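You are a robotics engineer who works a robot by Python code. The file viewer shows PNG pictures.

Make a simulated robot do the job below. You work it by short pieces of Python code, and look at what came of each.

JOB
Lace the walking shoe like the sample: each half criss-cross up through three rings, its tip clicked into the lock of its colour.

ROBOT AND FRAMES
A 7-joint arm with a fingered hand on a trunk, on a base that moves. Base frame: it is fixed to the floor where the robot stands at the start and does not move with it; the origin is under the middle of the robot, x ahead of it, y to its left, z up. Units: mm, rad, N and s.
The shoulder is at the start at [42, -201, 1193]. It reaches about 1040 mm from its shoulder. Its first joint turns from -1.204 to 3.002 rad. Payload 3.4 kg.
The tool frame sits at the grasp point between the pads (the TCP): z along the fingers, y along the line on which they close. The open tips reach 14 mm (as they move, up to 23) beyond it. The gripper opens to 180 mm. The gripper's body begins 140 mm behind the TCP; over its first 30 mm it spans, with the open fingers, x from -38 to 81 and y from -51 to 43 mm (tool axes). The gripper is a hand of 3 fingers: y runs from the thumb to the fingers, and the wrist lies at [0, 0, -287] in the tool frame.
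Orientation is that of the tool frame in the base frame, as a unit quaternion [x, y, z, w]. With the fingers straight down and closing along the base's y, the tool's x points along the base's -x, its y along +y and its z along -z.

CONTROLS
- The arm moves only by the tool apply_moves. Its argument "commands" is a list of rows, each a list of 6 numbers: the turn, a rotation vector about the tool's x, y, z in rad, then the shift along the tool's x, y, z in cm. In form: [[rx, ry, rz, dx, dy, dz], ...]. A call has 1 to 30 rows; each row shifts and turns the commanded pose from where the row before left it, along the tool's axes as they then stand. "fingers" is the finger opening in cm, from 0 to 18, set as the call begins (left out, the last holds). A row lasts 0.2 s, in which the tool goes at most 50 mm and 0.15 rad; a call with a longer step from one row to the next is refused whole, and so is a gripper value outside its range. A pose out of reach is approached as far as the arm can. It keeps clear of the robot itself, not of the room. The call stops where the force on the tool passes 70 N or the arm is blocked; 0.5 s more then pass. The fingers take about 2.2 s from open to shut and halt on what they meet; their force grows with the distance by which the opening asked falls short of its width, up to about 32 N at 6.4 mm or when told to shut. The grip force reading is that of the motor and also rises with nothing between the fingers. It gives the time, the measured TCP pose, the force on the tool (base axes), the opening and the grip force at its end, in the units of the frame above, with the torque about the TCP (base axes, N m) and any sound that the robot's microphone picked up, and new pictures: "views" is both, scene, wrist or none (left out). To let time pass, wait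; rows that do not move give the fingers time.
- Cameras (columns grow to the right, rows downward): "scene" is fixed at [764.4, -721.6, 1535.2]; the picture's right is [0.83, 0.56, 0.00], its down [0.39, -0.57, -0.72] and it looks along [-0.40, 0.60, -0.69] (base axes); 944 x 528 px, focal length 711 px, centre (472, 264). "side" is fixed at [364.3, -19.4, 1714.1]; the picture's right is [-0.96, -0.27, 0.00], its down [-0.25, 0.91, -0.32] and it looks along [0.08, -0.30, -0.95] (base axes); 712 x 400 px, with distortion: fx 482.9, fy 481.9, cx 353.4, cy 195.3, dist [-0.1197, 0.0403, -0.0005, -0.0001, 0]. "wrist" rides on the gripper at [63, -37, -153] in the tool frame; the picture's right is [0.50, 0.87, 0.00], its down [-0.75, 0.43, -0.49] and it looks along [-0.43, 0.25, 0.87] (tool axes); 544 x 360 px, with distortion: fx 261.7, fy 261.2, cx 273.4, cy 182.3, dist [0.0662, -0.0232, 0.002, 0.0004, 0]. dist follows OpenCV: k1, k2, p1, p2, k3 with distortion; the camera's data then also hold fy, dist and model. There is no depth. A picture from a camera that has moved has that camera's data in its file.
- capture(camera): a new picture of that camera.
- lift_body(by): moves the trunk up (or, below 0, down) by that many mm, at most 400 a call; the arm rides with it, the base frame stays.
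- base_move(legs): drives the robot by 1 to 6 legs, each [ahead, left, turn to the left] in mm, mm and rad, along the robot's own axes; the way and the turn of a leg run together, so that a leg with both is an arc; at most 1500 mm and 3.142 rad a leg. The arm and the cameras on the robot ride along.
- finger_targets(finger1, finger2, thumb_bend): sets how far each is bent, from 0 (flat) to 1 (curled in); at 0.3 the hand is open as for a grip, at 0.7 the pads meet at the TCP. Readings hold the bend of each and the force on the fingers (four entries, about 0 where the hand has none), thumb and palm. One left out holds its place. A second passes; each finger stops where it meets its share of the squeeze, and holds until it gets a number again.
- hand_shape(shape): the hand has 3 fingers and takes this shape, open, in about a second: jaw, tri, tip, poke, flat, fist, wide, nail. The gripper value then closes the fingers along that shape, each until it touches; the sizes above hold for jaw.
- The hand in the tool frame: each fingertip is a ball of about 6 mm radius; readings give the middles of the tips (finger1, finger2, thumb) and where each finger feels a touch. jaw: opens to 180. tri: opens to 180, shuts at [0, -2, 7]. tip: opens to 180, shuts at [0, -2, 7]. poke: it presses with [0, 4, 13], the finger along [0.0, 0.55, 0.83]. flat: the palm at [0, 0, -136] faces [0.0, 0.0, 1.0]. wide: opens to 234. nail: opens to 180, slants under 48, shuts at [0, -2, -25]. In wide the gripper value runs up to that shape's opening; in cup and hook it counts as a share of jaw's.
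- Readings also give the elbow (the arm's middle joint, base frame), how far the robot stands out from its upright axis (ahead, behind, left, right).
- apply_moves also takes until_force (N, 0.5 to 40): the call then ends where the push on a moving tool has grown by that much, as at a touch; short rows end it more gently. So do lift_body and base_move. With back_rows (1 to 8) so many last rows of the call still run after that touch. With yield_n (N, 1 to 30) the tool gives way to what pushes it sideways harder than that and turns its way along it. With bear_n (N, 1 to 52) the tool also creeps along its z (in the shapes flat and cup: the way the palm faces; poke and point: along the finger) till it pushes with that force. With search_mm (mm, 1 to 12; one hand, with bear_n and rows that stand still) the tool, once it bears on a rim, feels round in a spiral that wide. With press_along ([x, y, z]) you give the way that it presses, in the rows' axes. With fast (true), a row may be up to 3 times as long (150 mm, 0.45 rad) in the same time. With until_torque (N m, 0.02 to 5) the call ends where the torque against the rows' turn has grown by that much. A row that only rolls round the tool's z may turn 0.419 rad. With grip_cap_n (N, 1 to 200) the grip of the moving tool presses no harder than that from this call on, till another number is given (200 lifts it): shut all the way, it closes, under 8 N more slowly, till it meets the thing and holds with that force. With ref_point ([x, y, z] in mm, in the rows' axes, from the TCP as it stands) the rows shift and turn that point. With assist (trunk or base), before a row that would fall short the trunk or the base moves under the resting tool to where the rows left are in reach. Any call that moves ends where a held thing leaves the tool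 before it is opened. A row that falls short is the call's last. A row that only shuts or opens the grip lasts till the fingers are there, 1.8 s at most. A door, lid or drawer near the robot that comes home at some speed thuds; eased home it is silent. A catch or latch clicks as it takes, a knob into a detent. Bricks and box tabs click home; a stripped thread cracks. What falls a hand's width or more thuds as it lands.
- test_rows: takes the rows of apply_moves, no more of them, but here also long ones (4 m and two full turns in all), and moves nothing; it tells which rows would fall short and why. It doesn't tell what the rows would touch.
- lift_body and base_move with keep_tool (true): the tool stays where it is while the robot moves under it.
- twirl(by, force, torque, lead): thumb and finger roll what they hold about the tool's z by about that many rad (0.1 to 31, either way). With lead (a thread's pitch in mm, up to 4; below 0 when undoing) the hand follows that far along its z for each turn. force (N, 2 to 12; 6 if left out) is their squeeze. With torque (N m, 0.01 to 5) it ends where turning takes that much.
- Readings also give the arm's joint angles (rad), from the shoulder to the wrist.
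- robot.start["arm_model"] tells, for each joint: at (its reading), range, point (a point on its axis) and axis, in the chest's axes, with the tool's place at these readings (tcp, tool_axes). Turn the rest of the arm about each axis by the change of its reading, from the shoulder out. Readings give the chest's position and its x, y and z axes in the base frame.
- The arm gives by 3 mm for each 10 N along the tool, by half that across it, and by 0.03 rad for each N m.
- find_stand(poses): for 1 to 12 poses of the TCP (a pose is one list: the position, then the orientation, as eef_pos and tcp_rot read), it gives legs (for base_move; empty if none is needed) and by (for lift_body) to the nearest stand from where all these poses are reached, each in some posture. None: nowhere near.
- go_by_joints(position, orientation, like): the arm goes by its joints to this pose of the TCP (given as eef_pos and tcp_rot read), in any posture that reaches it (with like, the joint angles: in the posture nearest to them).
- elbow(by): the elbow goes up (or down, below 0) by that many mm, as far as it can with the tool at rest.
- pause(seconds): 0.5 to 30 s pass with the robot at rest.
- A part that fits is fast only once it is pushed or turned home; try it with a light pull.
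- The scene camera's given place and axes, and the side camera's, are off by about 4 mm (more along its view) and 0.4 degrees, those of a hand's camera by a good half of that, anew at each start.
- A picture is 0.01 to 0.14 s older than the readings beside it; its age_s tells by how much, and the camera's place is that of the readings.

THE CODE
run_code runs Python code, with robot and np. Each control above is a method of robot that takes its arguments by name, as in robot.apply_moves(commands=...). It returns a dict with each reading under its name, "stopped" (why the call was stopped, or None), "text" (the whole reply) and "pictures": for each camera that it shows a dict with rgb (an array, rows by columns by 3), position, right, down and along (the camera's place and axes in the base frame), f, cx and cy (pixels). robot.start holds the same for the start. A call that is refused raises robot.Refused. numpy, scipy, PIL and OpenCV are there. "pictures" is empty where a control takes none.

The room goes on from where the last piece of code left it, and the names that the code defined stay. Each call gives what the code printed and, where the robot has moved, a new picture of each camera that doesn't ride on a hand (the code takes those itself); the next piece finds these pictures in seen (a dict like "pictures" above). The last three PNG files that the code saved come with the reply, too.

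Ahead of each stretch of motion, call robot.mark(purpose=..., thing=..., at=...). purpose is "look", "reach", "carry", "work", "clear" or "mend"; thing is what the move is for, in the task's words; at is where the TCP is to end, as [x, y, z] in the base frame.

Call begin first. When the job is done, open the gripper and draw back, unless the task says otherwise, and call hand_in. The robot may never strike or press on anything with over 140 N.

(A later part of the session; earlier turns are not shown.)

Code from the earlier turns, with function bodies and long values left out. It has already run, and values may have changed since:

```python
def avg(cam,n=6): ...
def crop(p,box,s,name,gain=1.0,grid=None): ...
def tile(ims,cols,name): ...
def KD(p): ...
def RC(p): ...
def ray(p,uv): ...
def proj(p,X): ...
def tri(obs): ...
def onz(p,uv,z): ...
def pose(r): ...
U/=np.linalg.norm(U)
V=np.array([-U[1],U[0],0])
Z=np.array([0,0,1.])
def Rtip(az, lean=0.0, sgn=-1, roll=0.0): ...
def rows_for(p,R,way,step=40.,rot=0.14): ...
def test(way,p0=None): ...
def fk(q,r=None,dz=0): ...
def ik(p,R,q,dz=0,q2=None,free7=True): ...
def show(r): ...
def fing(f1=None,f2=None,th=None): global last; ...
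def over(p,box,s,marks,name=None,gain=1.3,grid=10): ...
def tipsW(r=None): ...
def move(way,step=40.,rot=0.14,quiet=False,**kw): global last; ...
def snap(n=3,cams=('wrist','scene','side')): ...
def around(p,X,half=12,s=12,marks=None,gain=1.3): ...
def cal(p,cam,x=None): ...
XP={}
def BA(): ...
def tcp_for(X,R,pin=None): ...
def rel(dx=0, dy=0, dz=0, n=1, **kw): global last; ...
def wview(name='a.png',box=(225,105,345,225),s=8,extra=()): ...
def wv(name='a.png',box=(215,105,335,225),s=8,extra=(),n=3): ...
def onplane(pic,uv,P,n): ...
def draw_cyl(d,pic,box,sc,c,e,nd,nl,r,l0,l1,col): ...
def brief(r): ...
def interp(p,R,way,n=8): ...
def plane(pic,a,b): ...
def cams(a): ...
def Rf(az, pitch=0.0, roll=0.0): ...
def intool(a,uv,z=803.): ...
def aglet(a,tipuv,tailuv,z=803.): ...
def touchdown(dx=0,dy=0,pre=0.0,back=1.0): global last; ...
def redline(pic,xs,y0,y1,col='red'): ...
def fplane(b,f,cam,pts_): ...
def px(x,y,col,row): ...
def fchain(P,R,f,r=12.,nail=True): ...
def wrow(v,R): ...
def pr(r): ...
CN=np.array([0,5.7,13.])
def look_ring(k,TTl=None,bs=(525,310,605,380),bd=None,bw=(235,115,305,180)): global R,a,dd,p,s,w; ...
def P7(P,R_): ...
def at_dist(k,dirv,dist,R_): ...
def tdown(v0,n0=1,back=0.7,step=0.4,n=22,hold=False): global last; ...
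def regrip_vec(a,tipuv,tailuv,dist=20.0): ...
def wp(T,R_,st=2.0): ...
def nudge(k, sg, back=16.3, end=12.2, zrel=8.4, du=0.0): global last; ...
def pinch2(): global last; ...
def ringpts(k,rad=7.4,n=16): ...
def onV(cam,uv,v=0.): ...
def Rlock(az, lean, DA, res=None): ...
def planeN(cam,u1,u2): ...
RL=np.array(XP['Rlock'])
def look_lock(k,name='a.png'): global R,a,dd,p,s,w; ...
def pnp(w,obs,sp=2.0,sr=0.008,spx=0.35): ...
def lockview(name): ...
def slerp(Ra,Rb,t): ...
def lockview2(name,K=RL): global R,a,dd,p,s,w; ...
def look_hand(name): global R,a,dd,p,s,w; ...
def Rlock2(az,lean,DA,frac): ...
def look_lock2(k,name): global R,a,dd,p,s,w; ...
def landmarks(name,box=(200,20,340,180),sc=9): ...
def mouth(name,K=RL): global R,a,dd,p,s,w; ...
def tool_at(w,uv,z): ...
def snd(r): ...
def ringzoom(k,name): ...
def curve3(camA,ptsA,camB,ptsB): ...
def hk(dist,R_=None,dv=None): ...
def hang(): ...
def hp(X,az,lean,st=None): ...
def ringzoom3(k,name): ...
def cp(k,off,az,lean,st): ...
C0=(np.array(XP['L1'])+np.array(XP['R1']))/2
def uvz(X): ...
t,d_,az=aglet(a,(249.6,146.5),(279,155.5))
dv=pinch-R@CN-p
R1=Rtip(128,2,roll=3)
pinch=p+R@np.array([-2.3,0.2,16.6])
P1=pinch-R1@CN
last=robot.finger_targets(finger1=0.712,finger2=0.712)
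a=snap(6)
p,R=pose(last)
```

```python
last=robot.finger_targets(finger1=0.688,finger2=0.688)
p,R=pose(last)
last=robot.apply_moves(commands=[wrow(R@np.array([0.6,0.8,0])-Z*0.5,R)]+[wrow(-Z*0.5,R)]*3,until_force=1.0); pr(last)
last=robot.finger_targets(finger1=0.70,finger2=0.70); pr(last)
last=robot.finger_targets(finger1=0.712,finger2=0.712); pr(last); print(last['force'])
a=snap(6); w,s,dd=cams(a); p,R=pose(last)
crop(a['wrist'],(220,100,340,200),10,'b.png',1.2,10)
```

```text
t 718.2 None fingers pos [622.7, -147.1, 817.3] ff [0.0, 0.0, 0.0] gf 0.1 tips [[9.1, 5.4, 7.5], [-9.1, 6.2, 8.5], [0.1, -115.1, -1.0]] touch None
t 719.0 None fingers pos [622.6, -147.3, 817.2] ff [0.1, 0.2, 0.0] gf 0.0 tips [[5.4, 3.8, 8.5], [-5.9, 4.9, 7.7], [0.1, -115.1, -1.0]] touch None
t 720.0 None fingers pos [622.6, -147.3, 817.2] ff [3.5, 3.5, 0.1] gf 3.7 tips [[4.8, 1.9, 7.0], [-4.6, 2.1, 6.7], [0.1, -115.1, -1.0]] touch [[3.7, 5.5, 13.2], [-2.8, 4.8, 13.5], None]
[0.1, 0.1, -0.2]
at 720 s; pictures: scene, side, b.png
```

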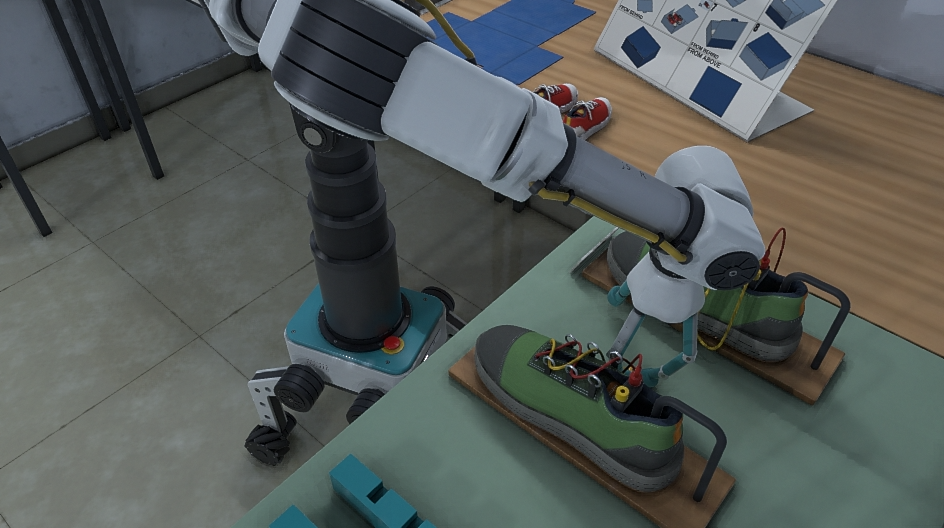

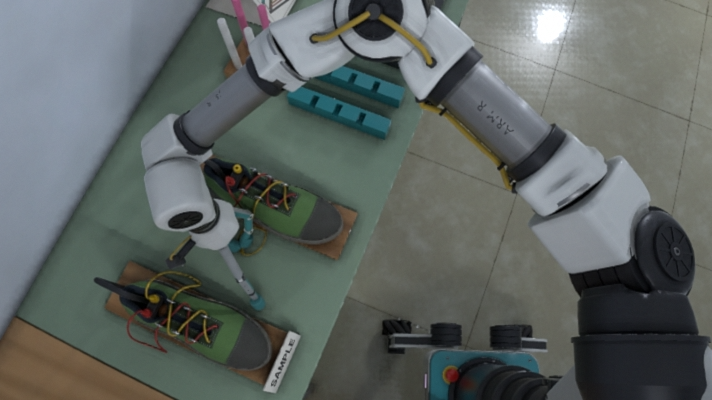

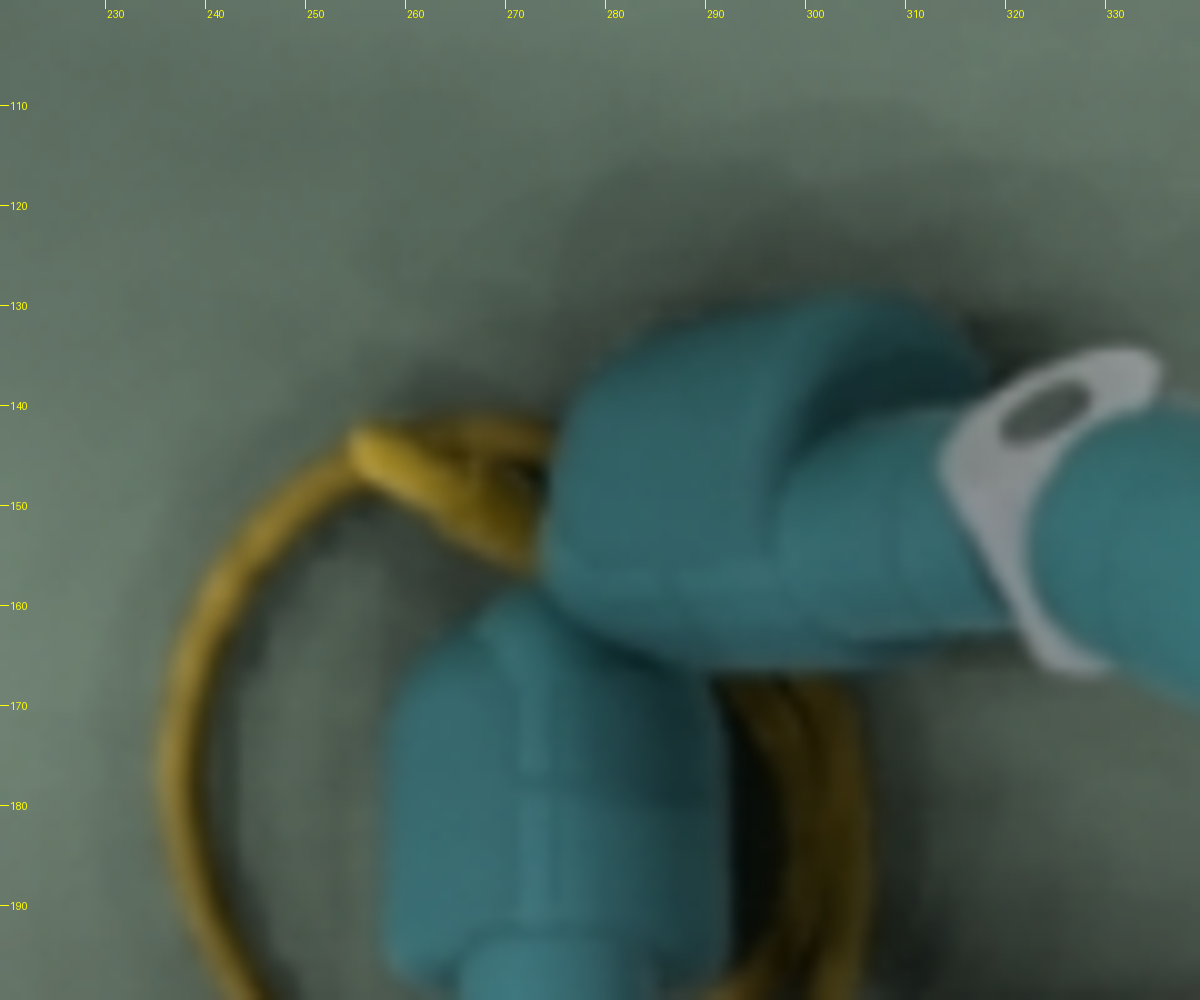

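```python
p,R=pose(last); print(uvz(p+R@CN))
pin0=p+R@CN
def pw(du,dv,dz,az,lean,st,roll=0.):
    R_=Rtip(az,lean,roll=roll); return (pin0+U*du+V*dv+Z*dz-R_@CN,R_,st)
way=[pw(-3,3,3.5,128,2,3,roll=2.5),pw(-18,17,4,137,2,10,roll=1),pw(-34,27,4,152,3,12),pw(-52,32,3.5,168,4,12)]
robot.mark(purpose='mend',thing='yellow lace tip',at=[float(x) for x in way[-1][0]])
move(way,rot=0.1,quiet=True); pr(last); print(snd(last))
a=snap(6); w,s,dd=cams(a); p,R=pose(last)
crop(a['wrist'],(200,80,380,260),6,'b.png',1.2,10)
crop(a['side'],(170,140,370,330),6,'c.png',1.3,20)
```

```text
[ 55.98  95.57 804.02]
  err [-1.4  -2.19  0.52] [-0.29 -0.22 -0.26]
t 722.9 None fingers pos [571.5, -114.9, 821.4] ff [3.9, 3.6, 0.1] gf 3.8 tips [[5.3, 3.5, 7.3], [-4.9, 3.5, 6.6], [0.1, -115.1, -1.0]] touch [[3.2, 5.7, 14.2], [-2.2, 6.0, 13.1], None]
[]
at 723 s; pictures: scene, side, b.png, c.png
```

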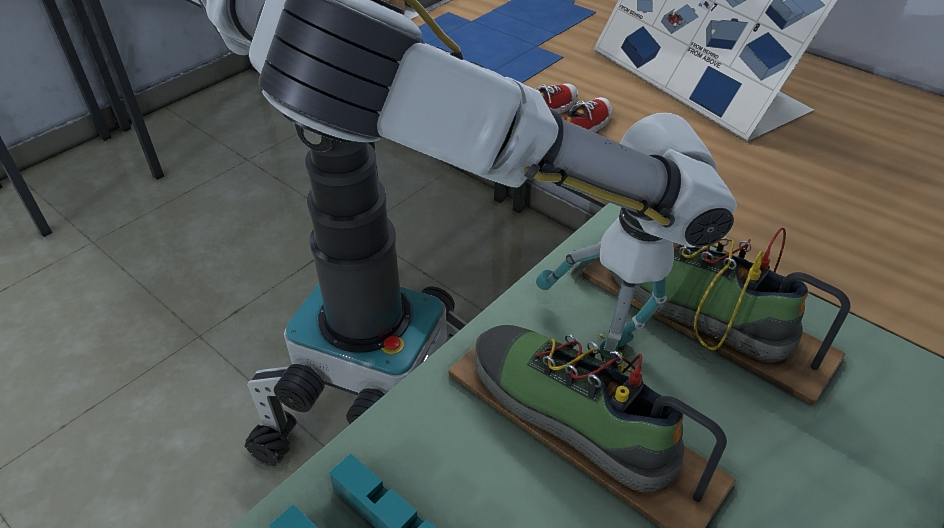

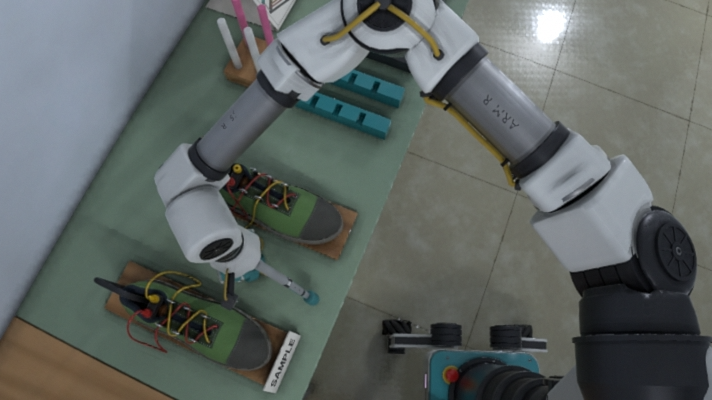

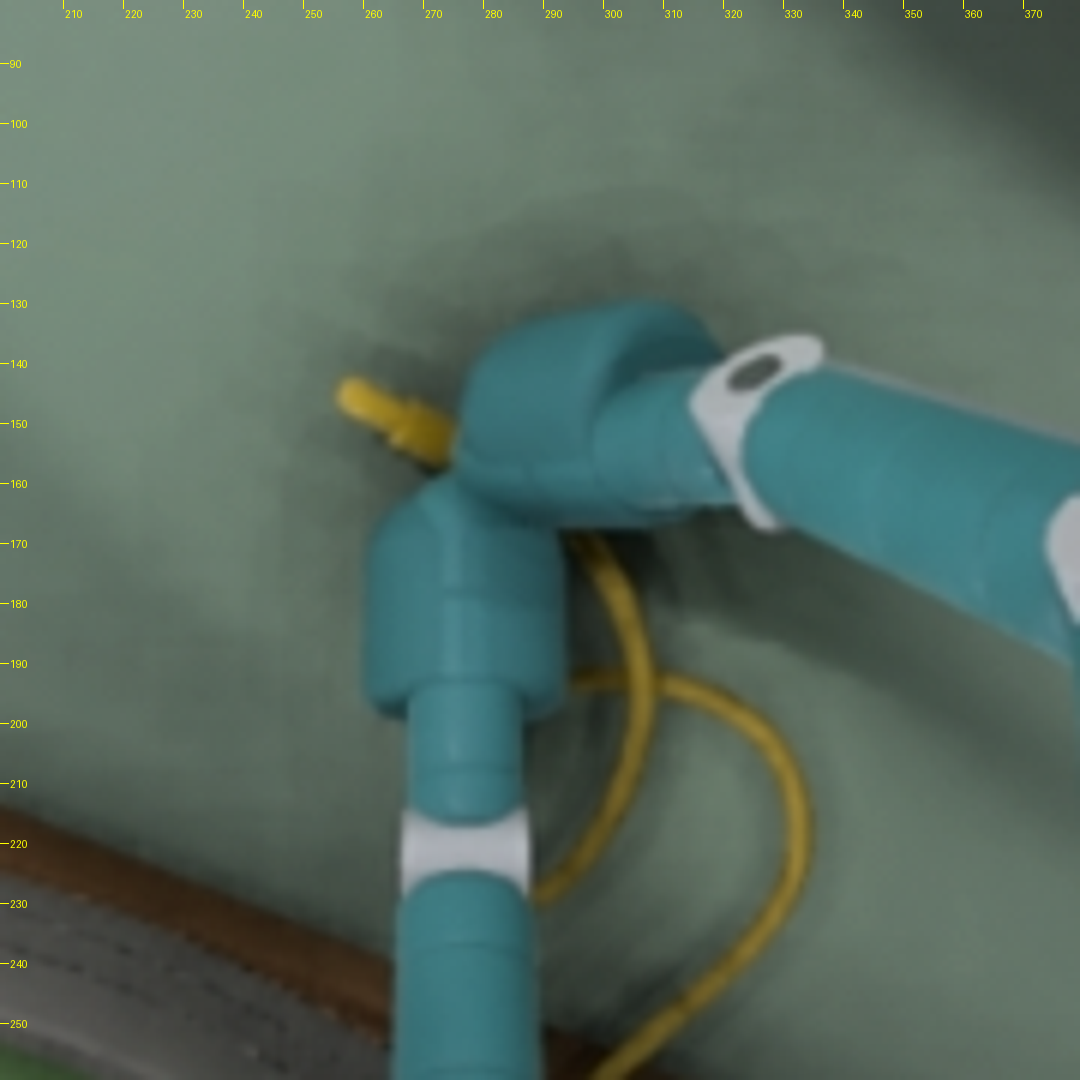

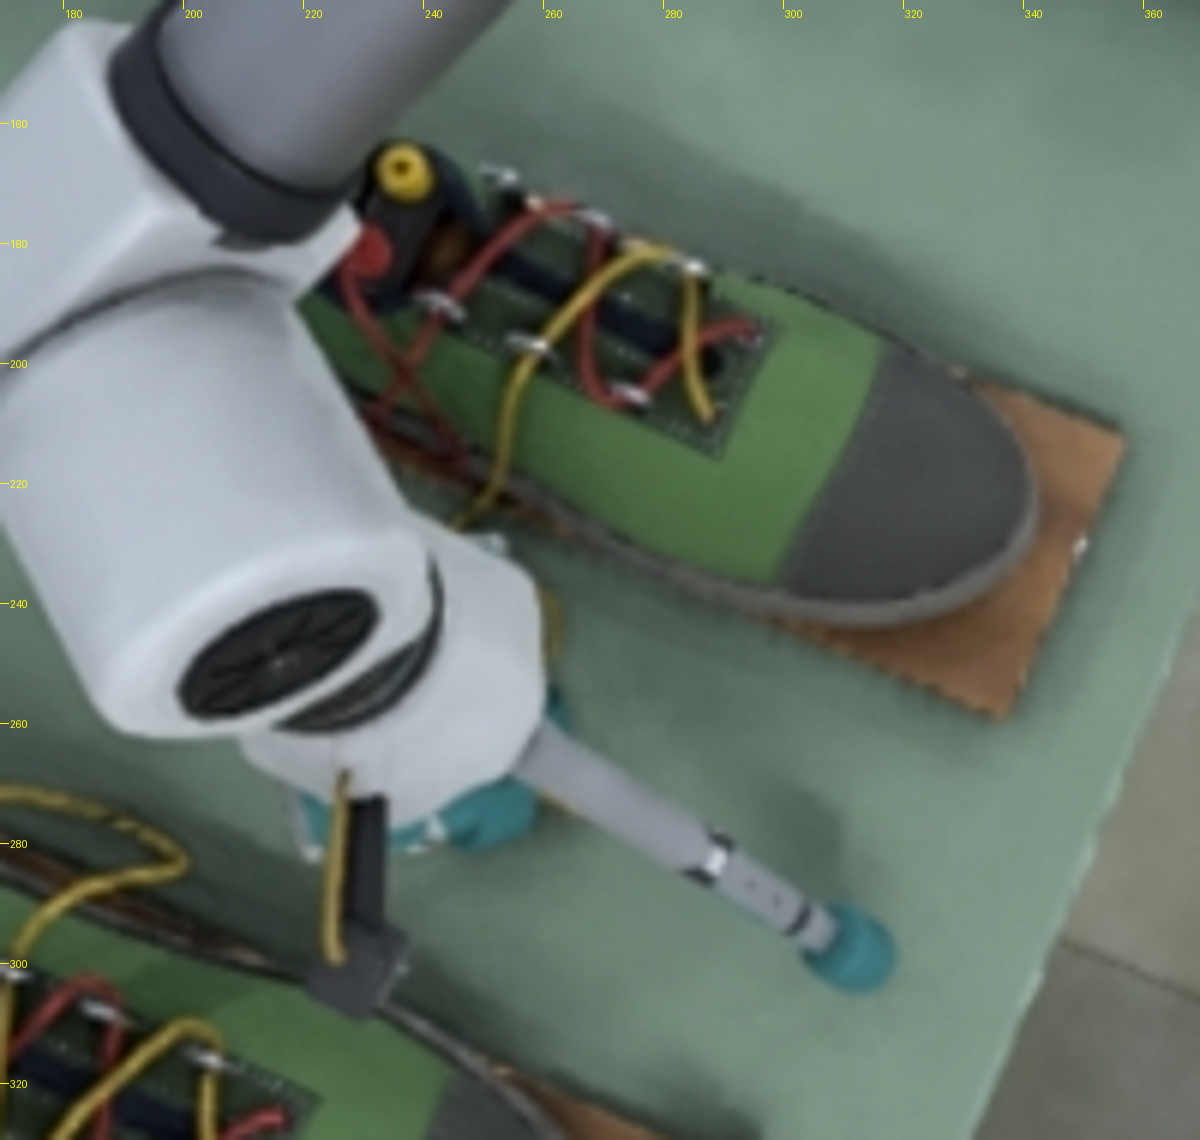

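```python
p,R=pose(last); pin0=p+R@CN
way=[pw(-10,0.5,-3.0,170,9,4)]
robot.mark(purpose='mend',thing='yellow lace tip',at=[float(x) for x in way[-1][0]])
move(way,rot=0.05,quiet=True,until_force=1.0); pr(last)
last=robot.finger_targets(finger1=0.686,finger2=0.686); pr(last)
a=snap(6); w,s,dd=cams(a); p,R=pose(last)
crop(a['wrist'],(220,100,340,220),9,'b.png',1.2,10)
```

```text
err [ 1.38  0.14 -0.89] [-0.03  0.04  0.23]
t 724.0 None fingers pos [564.2, -113.5, 817.9] ff [4.0, 3.8, 0.1] gf 3.7 tips [[5.3, 3.5, 7.3], [-4.9, 3.5, 6.6], [0.1, -115.1, -1.0]] touch [[2.2, 6.5, 13.6], [-1.9, 4.9, 14.2], None]
t 724.9 None fingers pos [564.7, -113.3, 817.6] ff [0.0, 0.0, 0.0] gf 0.0 tips [[9.3, 6.1, 6.7], [-8.9, 6.2, 6.7], [0.1, -115.1, -1.0]] touch None
at 725 s; pictures: scene, side, b.png
```

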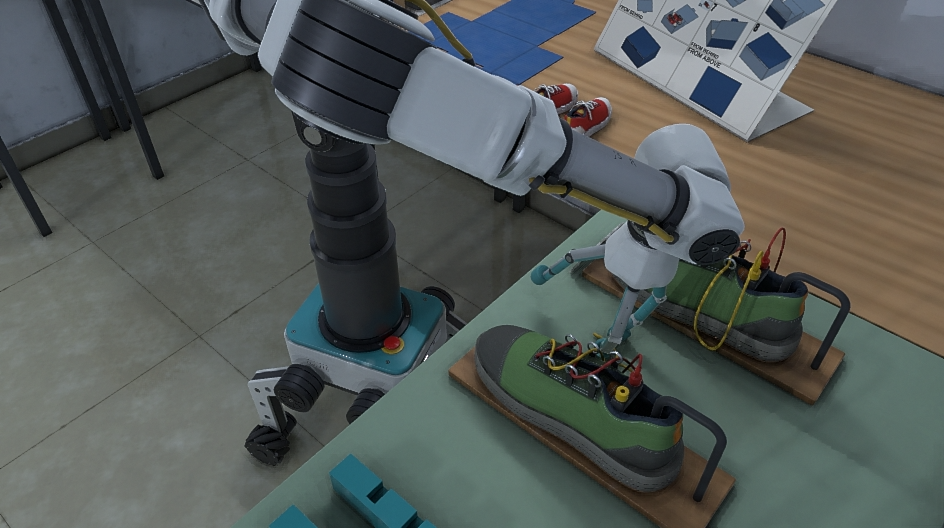

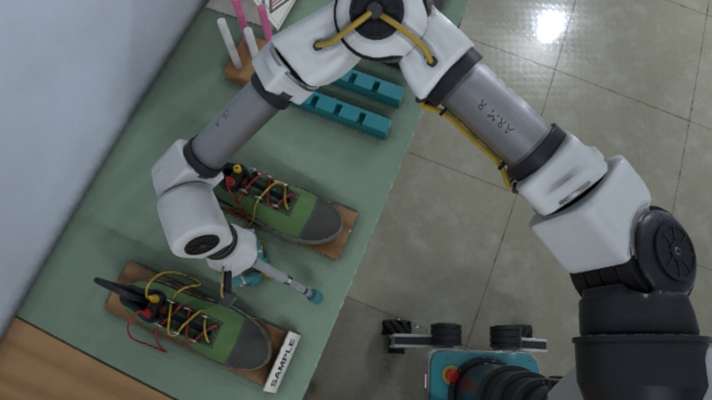

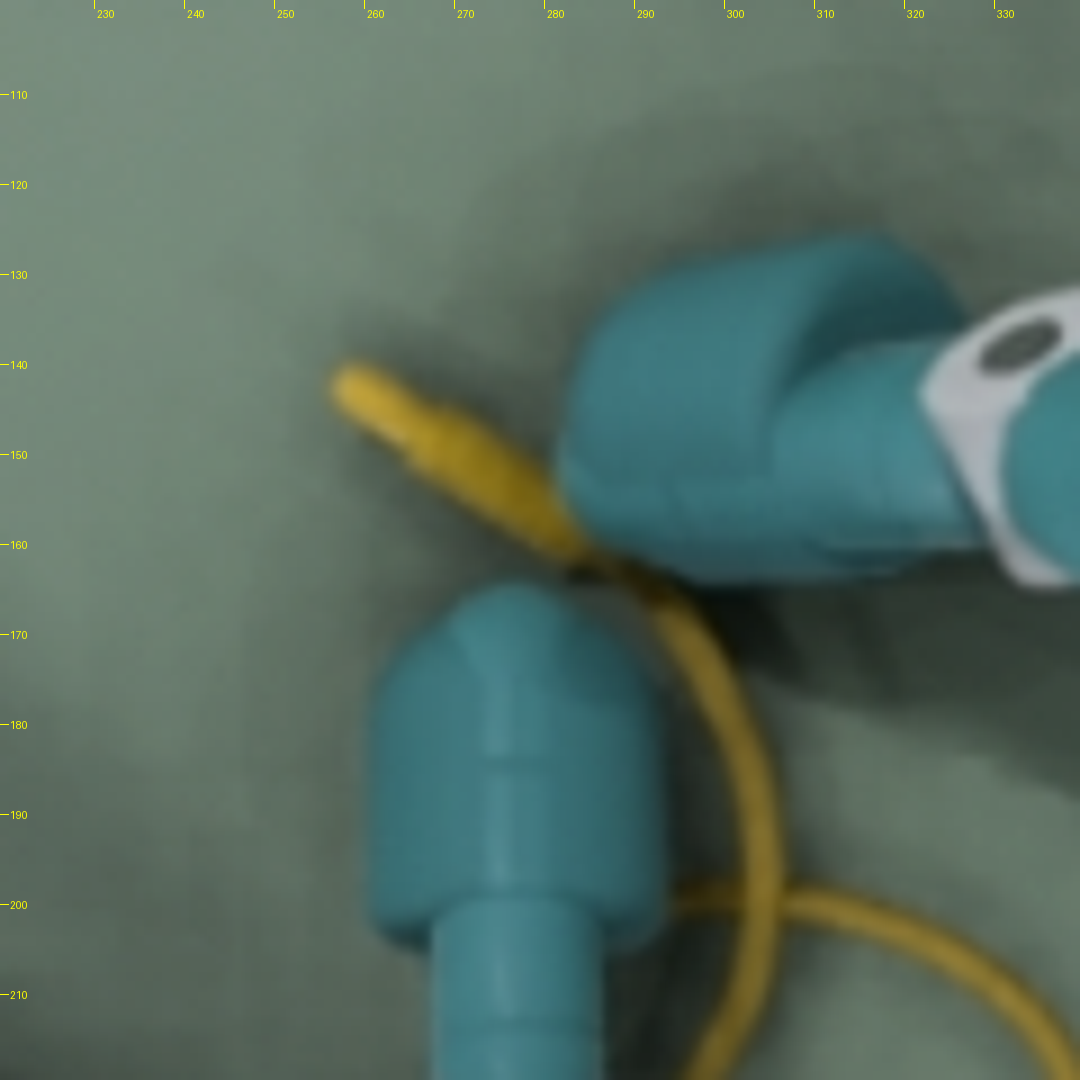

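```python
robot.mark(purpose='reach',thing='yellow lace tip',at=[564.7,-113.3,815.0])
tdown([0,0,-0.6],n0=1,back=0.3,n=12,hold=True)
a=snap(6); w,s,dd=cams(a); p,R=pose(last); print(last['force'])
crop(a['wrist'],(230,120,320,190),12,'b.png',1.2,10)
```

```text
t 728.3 stopped in row 14: the held thing left the tool; the commanded pose is now the measured one fingers pos [564.6, -113.0, 814.8] ff [0.9, 0.5, 0.1] gf 0.8 tips [[8.8, 4.8, 7.2], [-7.8, 3.4, 6.5], [0.1, -115.1, -1.0]] touch [[6.7, 8.5, 14.7], [-5.5, 6.8, 15.4], None]
['a touch in row 9; it went on from row 14']
[-0.3, 0.2, 1.1]
at 728 s; pictures: scene, side, b.png
```

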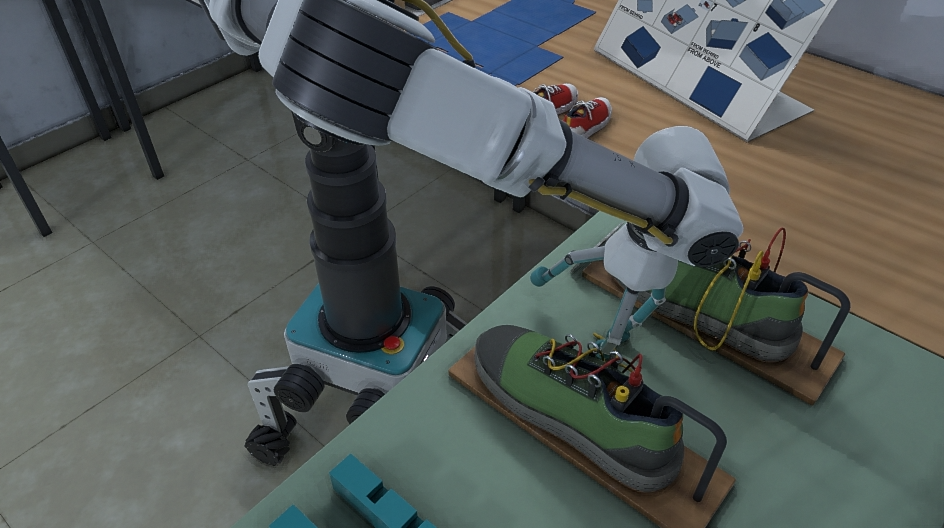

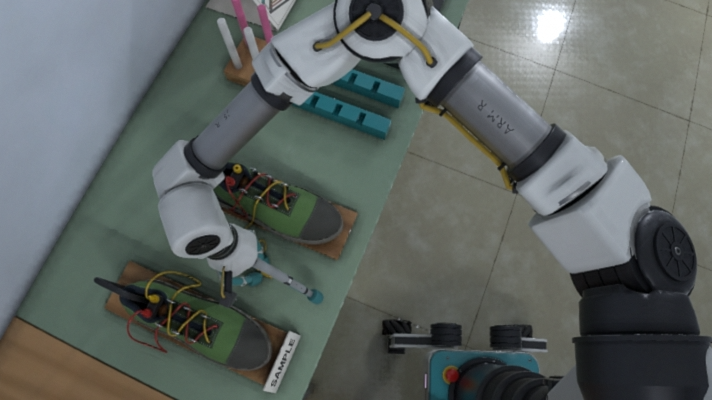

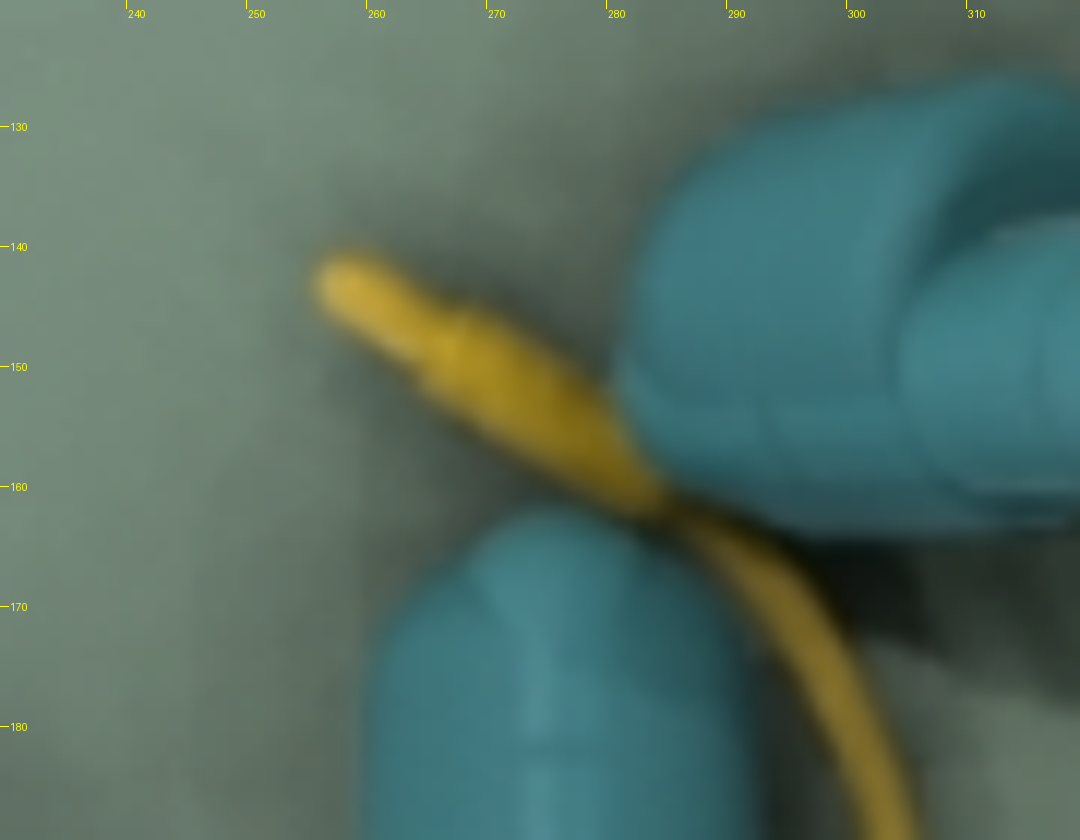

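```python
last=robot.finger_targets(finger1=0.70,finger2=0.70); pr(last); print(last['force'])
last=robot.finger_targets(finger1=0.727,finger2=0.727); pr(last); print(last['force'])
a=snap(6); w,s,dd=cams(a); p,R=pose(last)
crop(a['wrist'],(230,120,320,190),12,'b.png',1.2,10)
```

```text
t 729.7 None fingers pos [564.5, -112.8, 814.8] ff [2.3, 1.2, 0.0] gf 2.0 tips [[4.4, 2.4, 8.2], [-6.0, 3.8, 7.3], [0.1, -115.1, -1.0]] touch [[3.0, 4.2, 12.2], [-1.6, 4.0, 9.9], None]
[0.0, 0.0, 3.0]
t 730.7 None fingers pos [564.5, -113.1, 814.6] ff [2.8, 3.5, 0.0] gf 3.1 tips [[4.1, 1.8, 7.3], [-5.4, 1.4, 6.5], [0.1, -115.1, -1.0]] touch [[0.8, 2.6, 9.6], [-2.4, 3.3, 10.7], None]
[0.9, 0.2, 2.1]
at 731 s; pictures: scene, side, b.png
```

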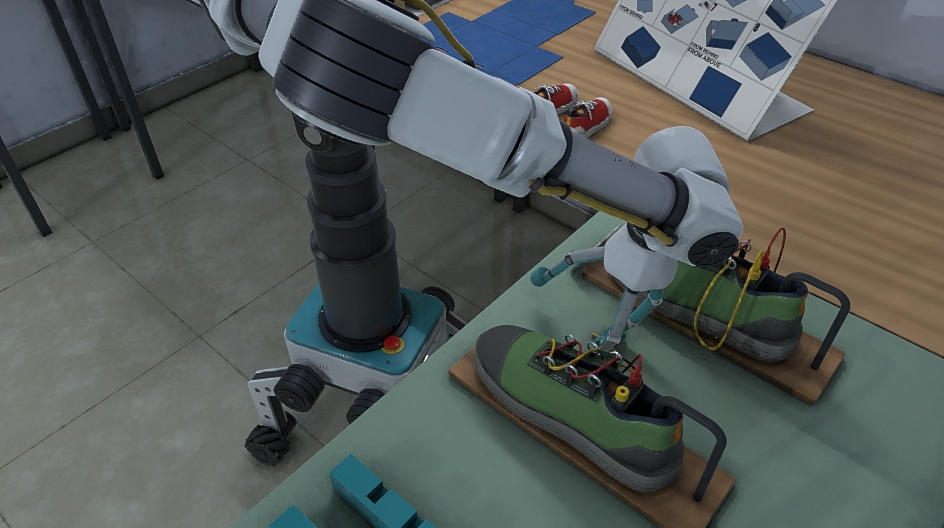

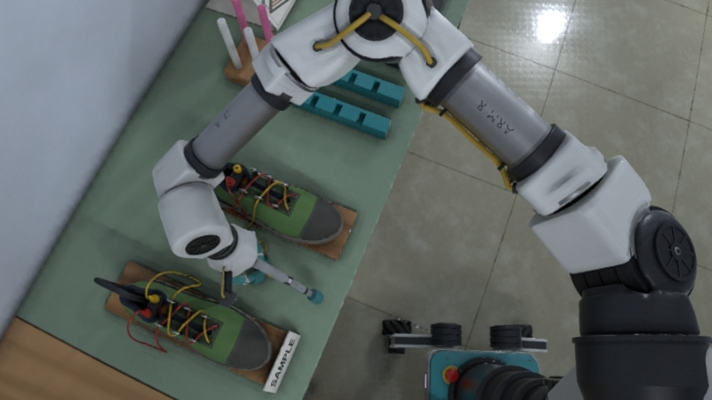

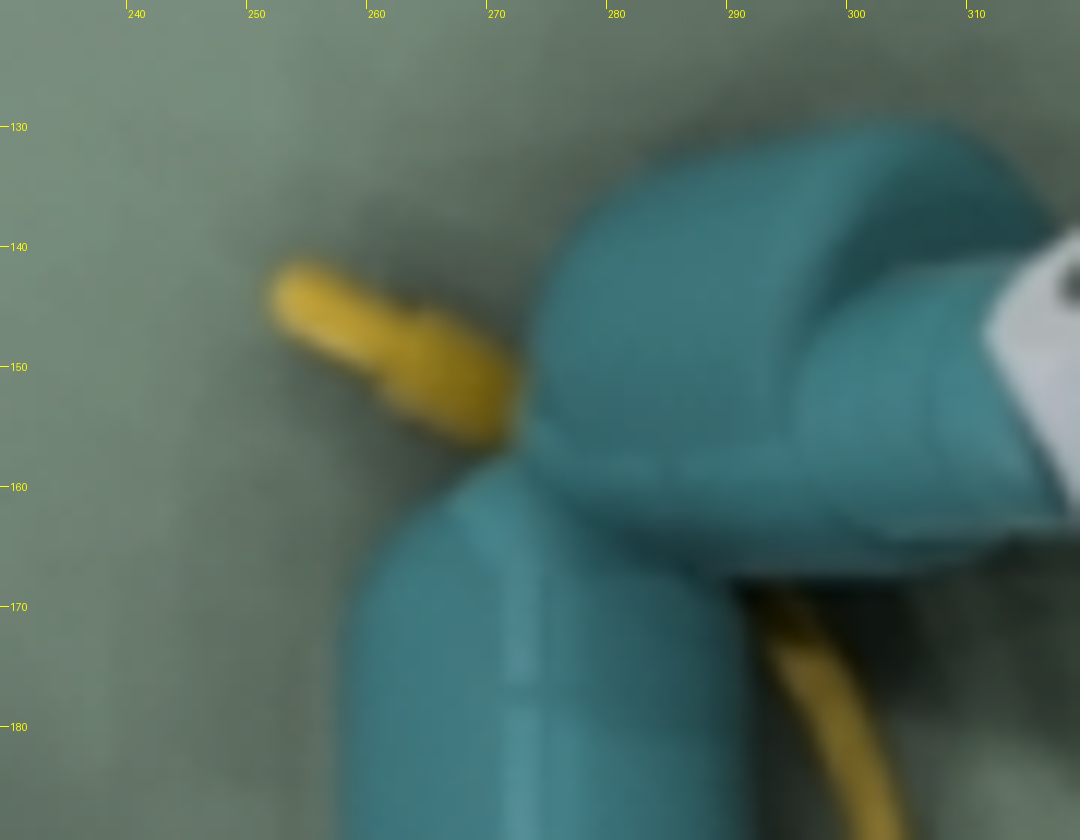

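```python
p,R=pose(last)
robot.mark(purpose='carry',thing='yellow lace tip to the third right ring',at=[float(x) for x in p+Z*26])
move([(p+Z*6,R,2.0),(p+Z*26,R,7.0)],rot=0.11,quiet=True); pr(last); print(snd(last))
a=snap(6); w,s,dd=cams(a); p,R=pose(last)
crop(a['wrist'],(230,120,320,190),12,'b.png',1.2,10)
crop(a['wrist'],(0,0,544,360),2.5,'a.png',1.2,50)
print(uvz(p), last['joint angles'])
```

```text
err [-0.3  0.  -0.1] [-0.01  0.01 -0.09]
t 732.5 None fingers pos [564.2, -113.1, 840.5] ff [2.9, 3.7, 0.0] gf 3.1 tips [[4.1, 1.8, 7.3], [-5.4, 0.5, 7.8], [0.1, -115.1, -1.0]] touch [[1.3, 3.5, 10.8], [-1.9, 3.0, 13.0], None]
[]
[ -9.37 126.53 840.5 ] [-1.1, 2.381, 0.728, 1.564, -1.093, 1.134, -2.231]
at 733 s; pictures: scene, side, b.png, a.png
```

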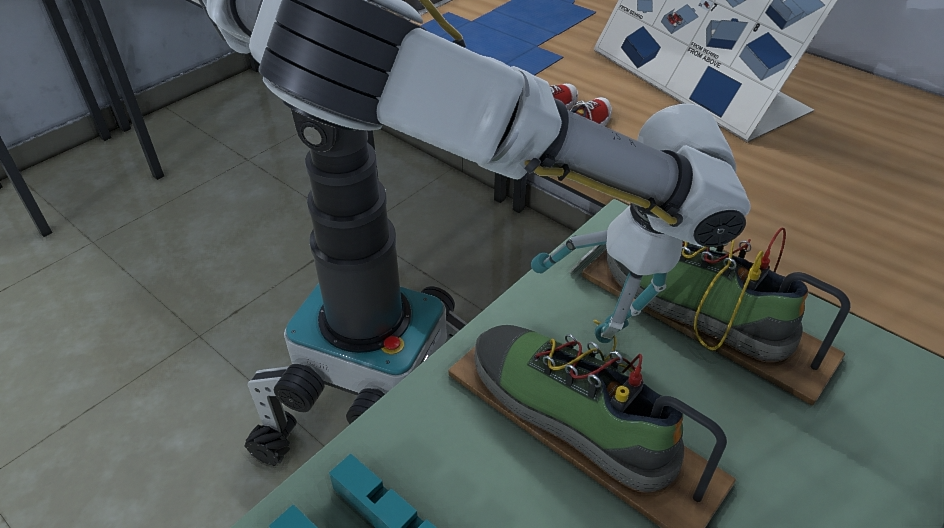

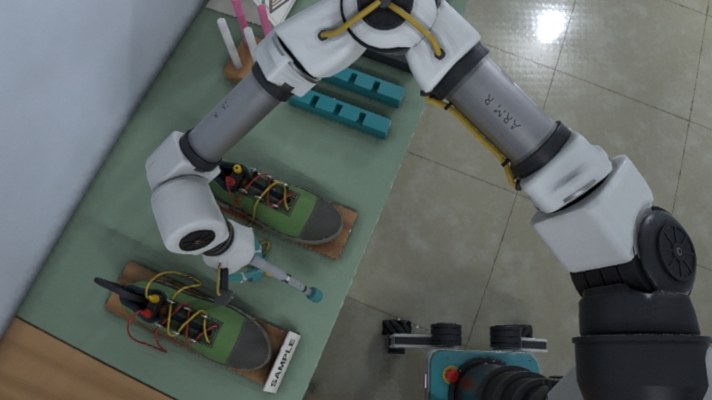

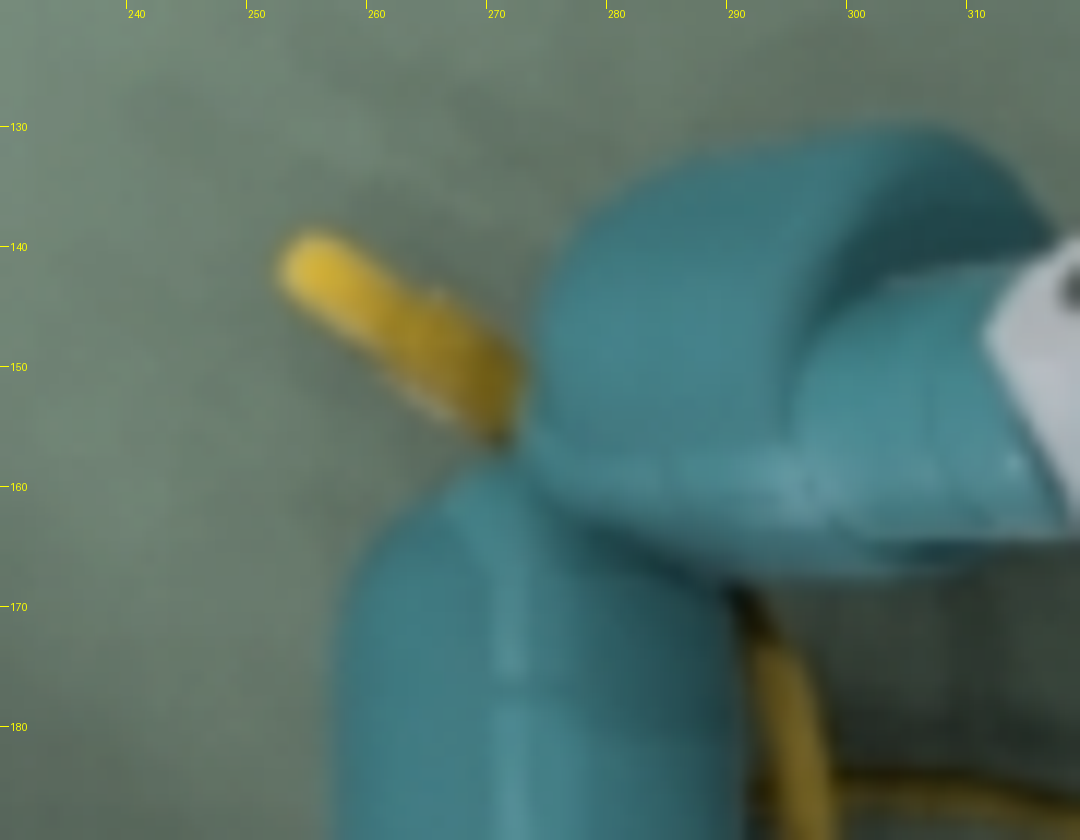

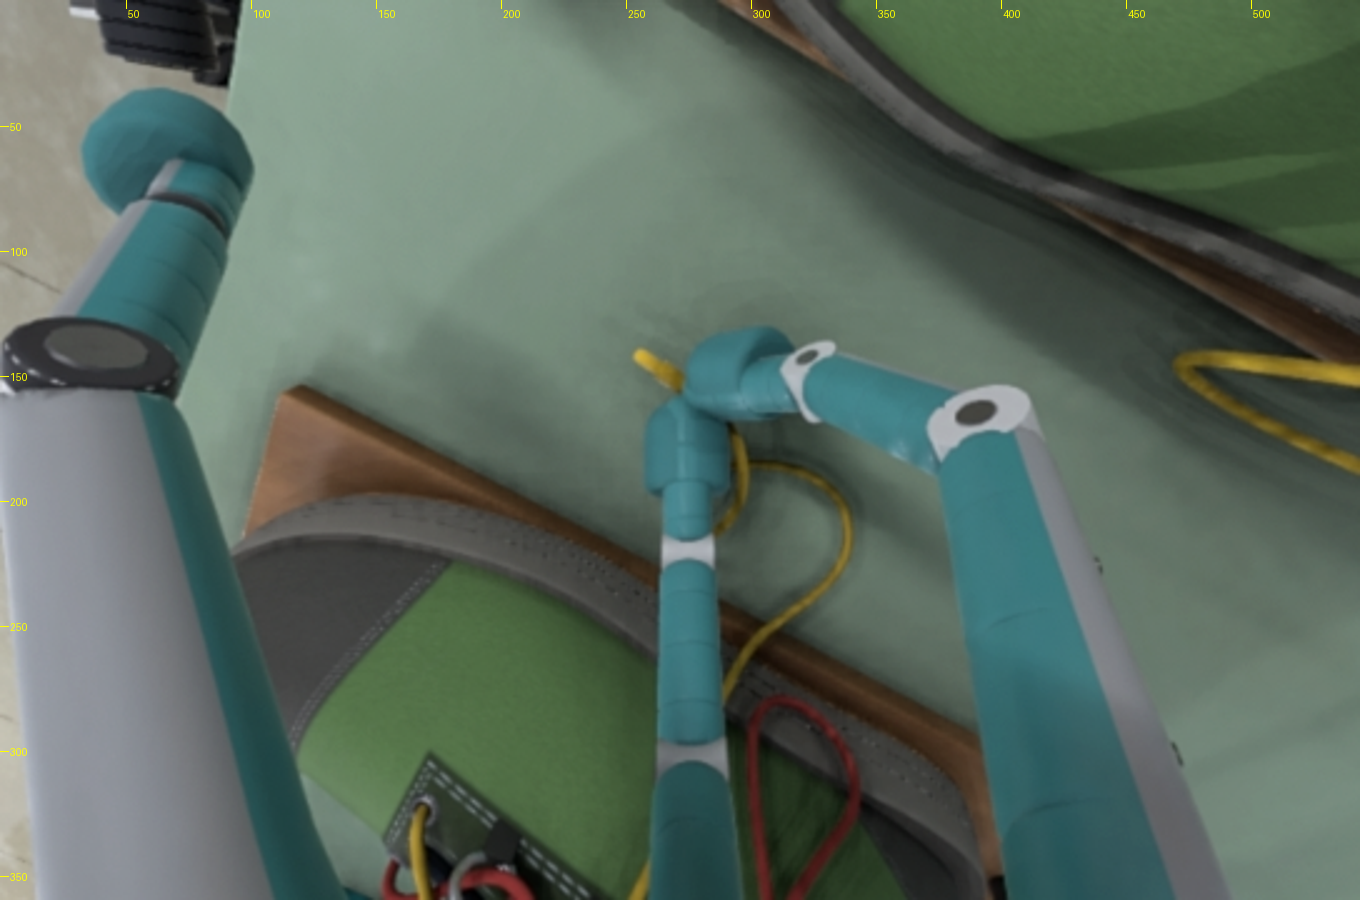

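```python
us=proj(s,p).astype(int); print(us)
crop(a['scene'],(us[0]-30,us[1]-90,us[0]+80,us[1]+25),10,'a.png',1.4,10)
crop(a['wrist'],(240,110,430,290),6,'b.png',1.2,10)
for k in ('L1','L2','L3','R1','R2','R3','Rlock','Ylock'): print(k,uvz(XP[k]))
print(uvz(RL))
```

```text
[607 321]
L1 [ -0.08  20.8  906.13]
L2 [ 29.1   21.08 915.56]
L3 [ 57.95  20.98 922.63]
R1 [  0.08 -20.8  905.89]
R2 [ 29.2  -20.66 914.9 ]
R3 [ 58.12 -20.77 922.78]
Rlock [ 87.84  13.25 923.59]
Ylock [ 87.91 -12.5  923.36]
[ 87.84  13.25 923.59]
at 733 s; pictures: a.png, b.png
```

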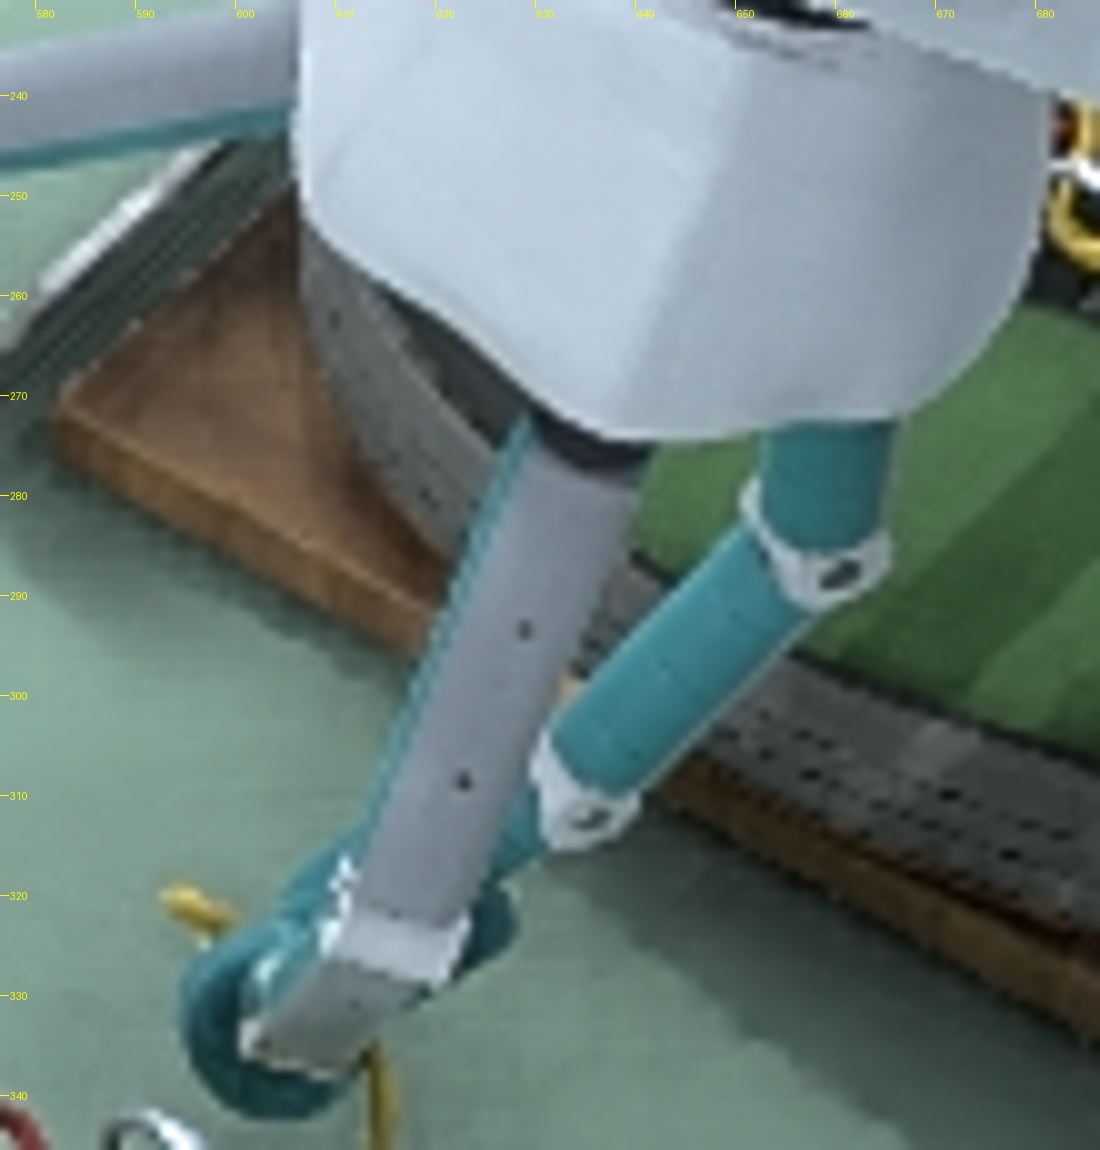

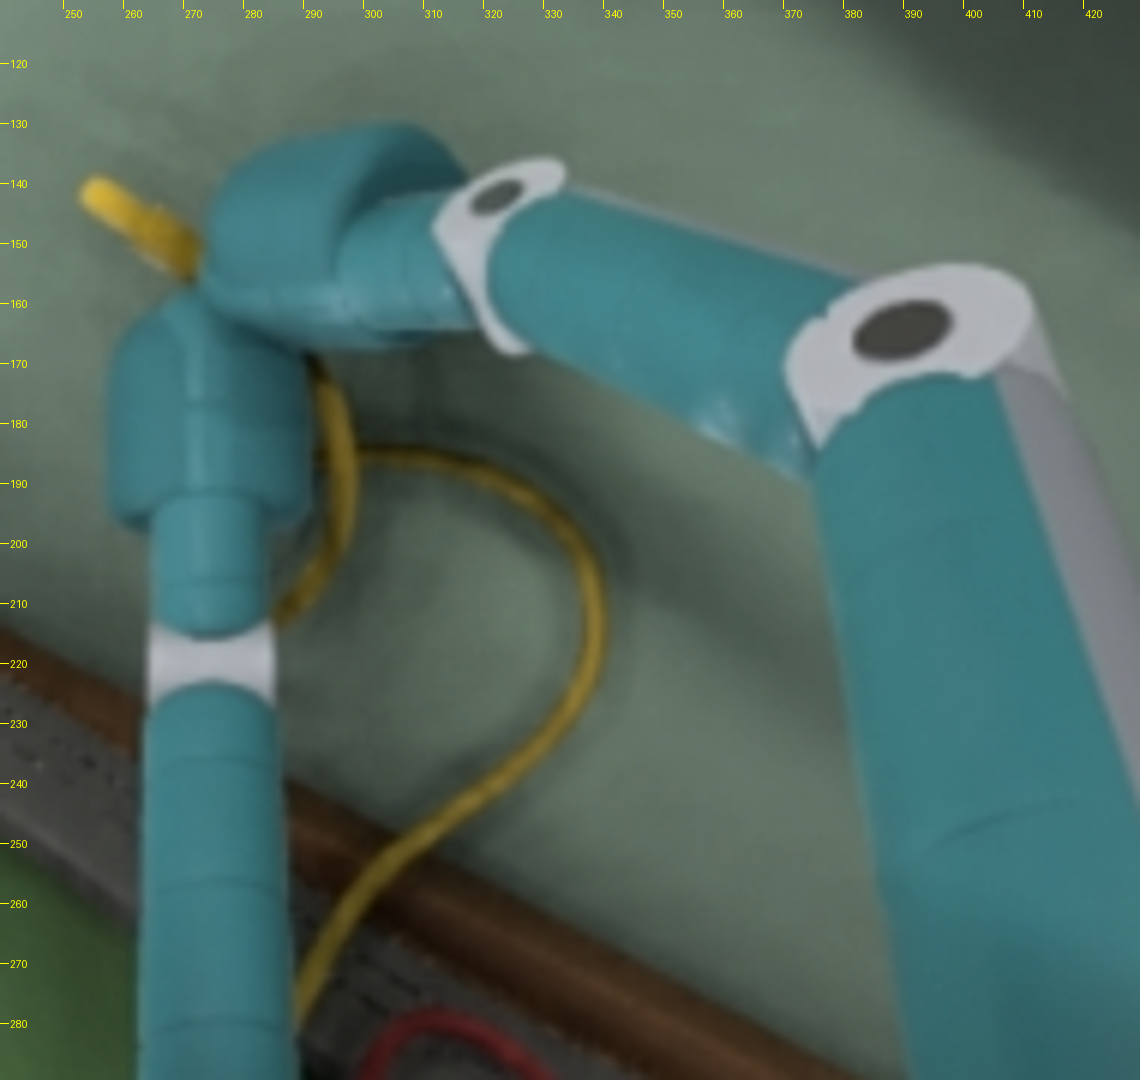

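```python
n_=np.array([-0.5,0.866,0]); e_=np.array([0.866,0.5,0])
def toolplane(c,uv,off):
    o,v=ray(c,np.array(uv,float)); o=R.T@(o-p); v=R.T@v
    X=o+v*(off-n_@o)/(n_@v); return X
for uv,off in [((322,142.3),-7),((390,164.5),-8),((274,155),0),((304,130.5),-11),((317,139),-3)]:
    X=toolplane(w,uv,off); print('wrist',uv,X,'s',e_@X)
for uv,off in [((635.5,312),7),((660.5,288),8),((627,324),6)]:
    X=toolplane(s,uv,off); print('scene',uv,X,'s',e_@X)
X,res=tri([(w,np.array([255.3,141.8])),(s,np.array([594,320.3]))]); print(R.T@(X-p),res)
```

```text
wrist (322, 142.3) [ 30.28   9.4  -22.9 ] s 30.9179666375834
wrist (390, 164.5) [ 46.4   17.55 -70.89] s 48.96027976128352
wrist (274, 155) [-2.19 -1.26 12.59] s -2.523792831890363
wrist (304, 130.5) [26.62  2.67 -3.83] s 24.384730335301594
wrist (317, 139) [26.48 11.83 -5.56] s 28.84697867836259
scene (635.5, 312) [ 22.55  21.1  -22.93] s 30.07654577020221
scene (660.5, 288) [ 38.01  31.18 -70.1 ] s 48.504560273049144
scene (627, 324) [20.48 18.76  4.48] s 27.11654342420529
[ -0.87 -16.81  14.61] [array([-0.01, -0.  ]), array([0., 0.])]
at 733 s; pictures: none, as the robot has not moved
```

```python
TT=np.array([-0.9,-16.8,14.6])
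def UV(u,v,z): X=C0+U*u+V*v; X=np.array(X,float); X[2]=z; return X
print(uvz(UV(1,2,900)), uvz(p+R@TT))
way=[wp(UV(-22,124,900),Rtip(165,9),22),wp(UV(-3,122,965),Rtip(140,9),22),wp(UV(22,118,1000),Rtip(100,9),22),wp(UV(42,104,1010),Rtip(55,9),22),wp(UV(54,80,1010),Rtip(10,9),22),wp(UV(52,42,1000),Rtip(-35,9),22),wp(UV(44,14,978),Rtip(-70,8),20)]
test([(x[0],x[1]) for x in way])
```

```text
[  1.   2. 900.] [-28.28 126.52 828.72]
every row is in reach
fingertips at the last pose, as now bent (base frame): [[592.0, -215.0, 984.0], [601.0, -213.0, 984.0], [635.0, -321.0, 1008.0]]
at 733 s; pictures: scene, side
```

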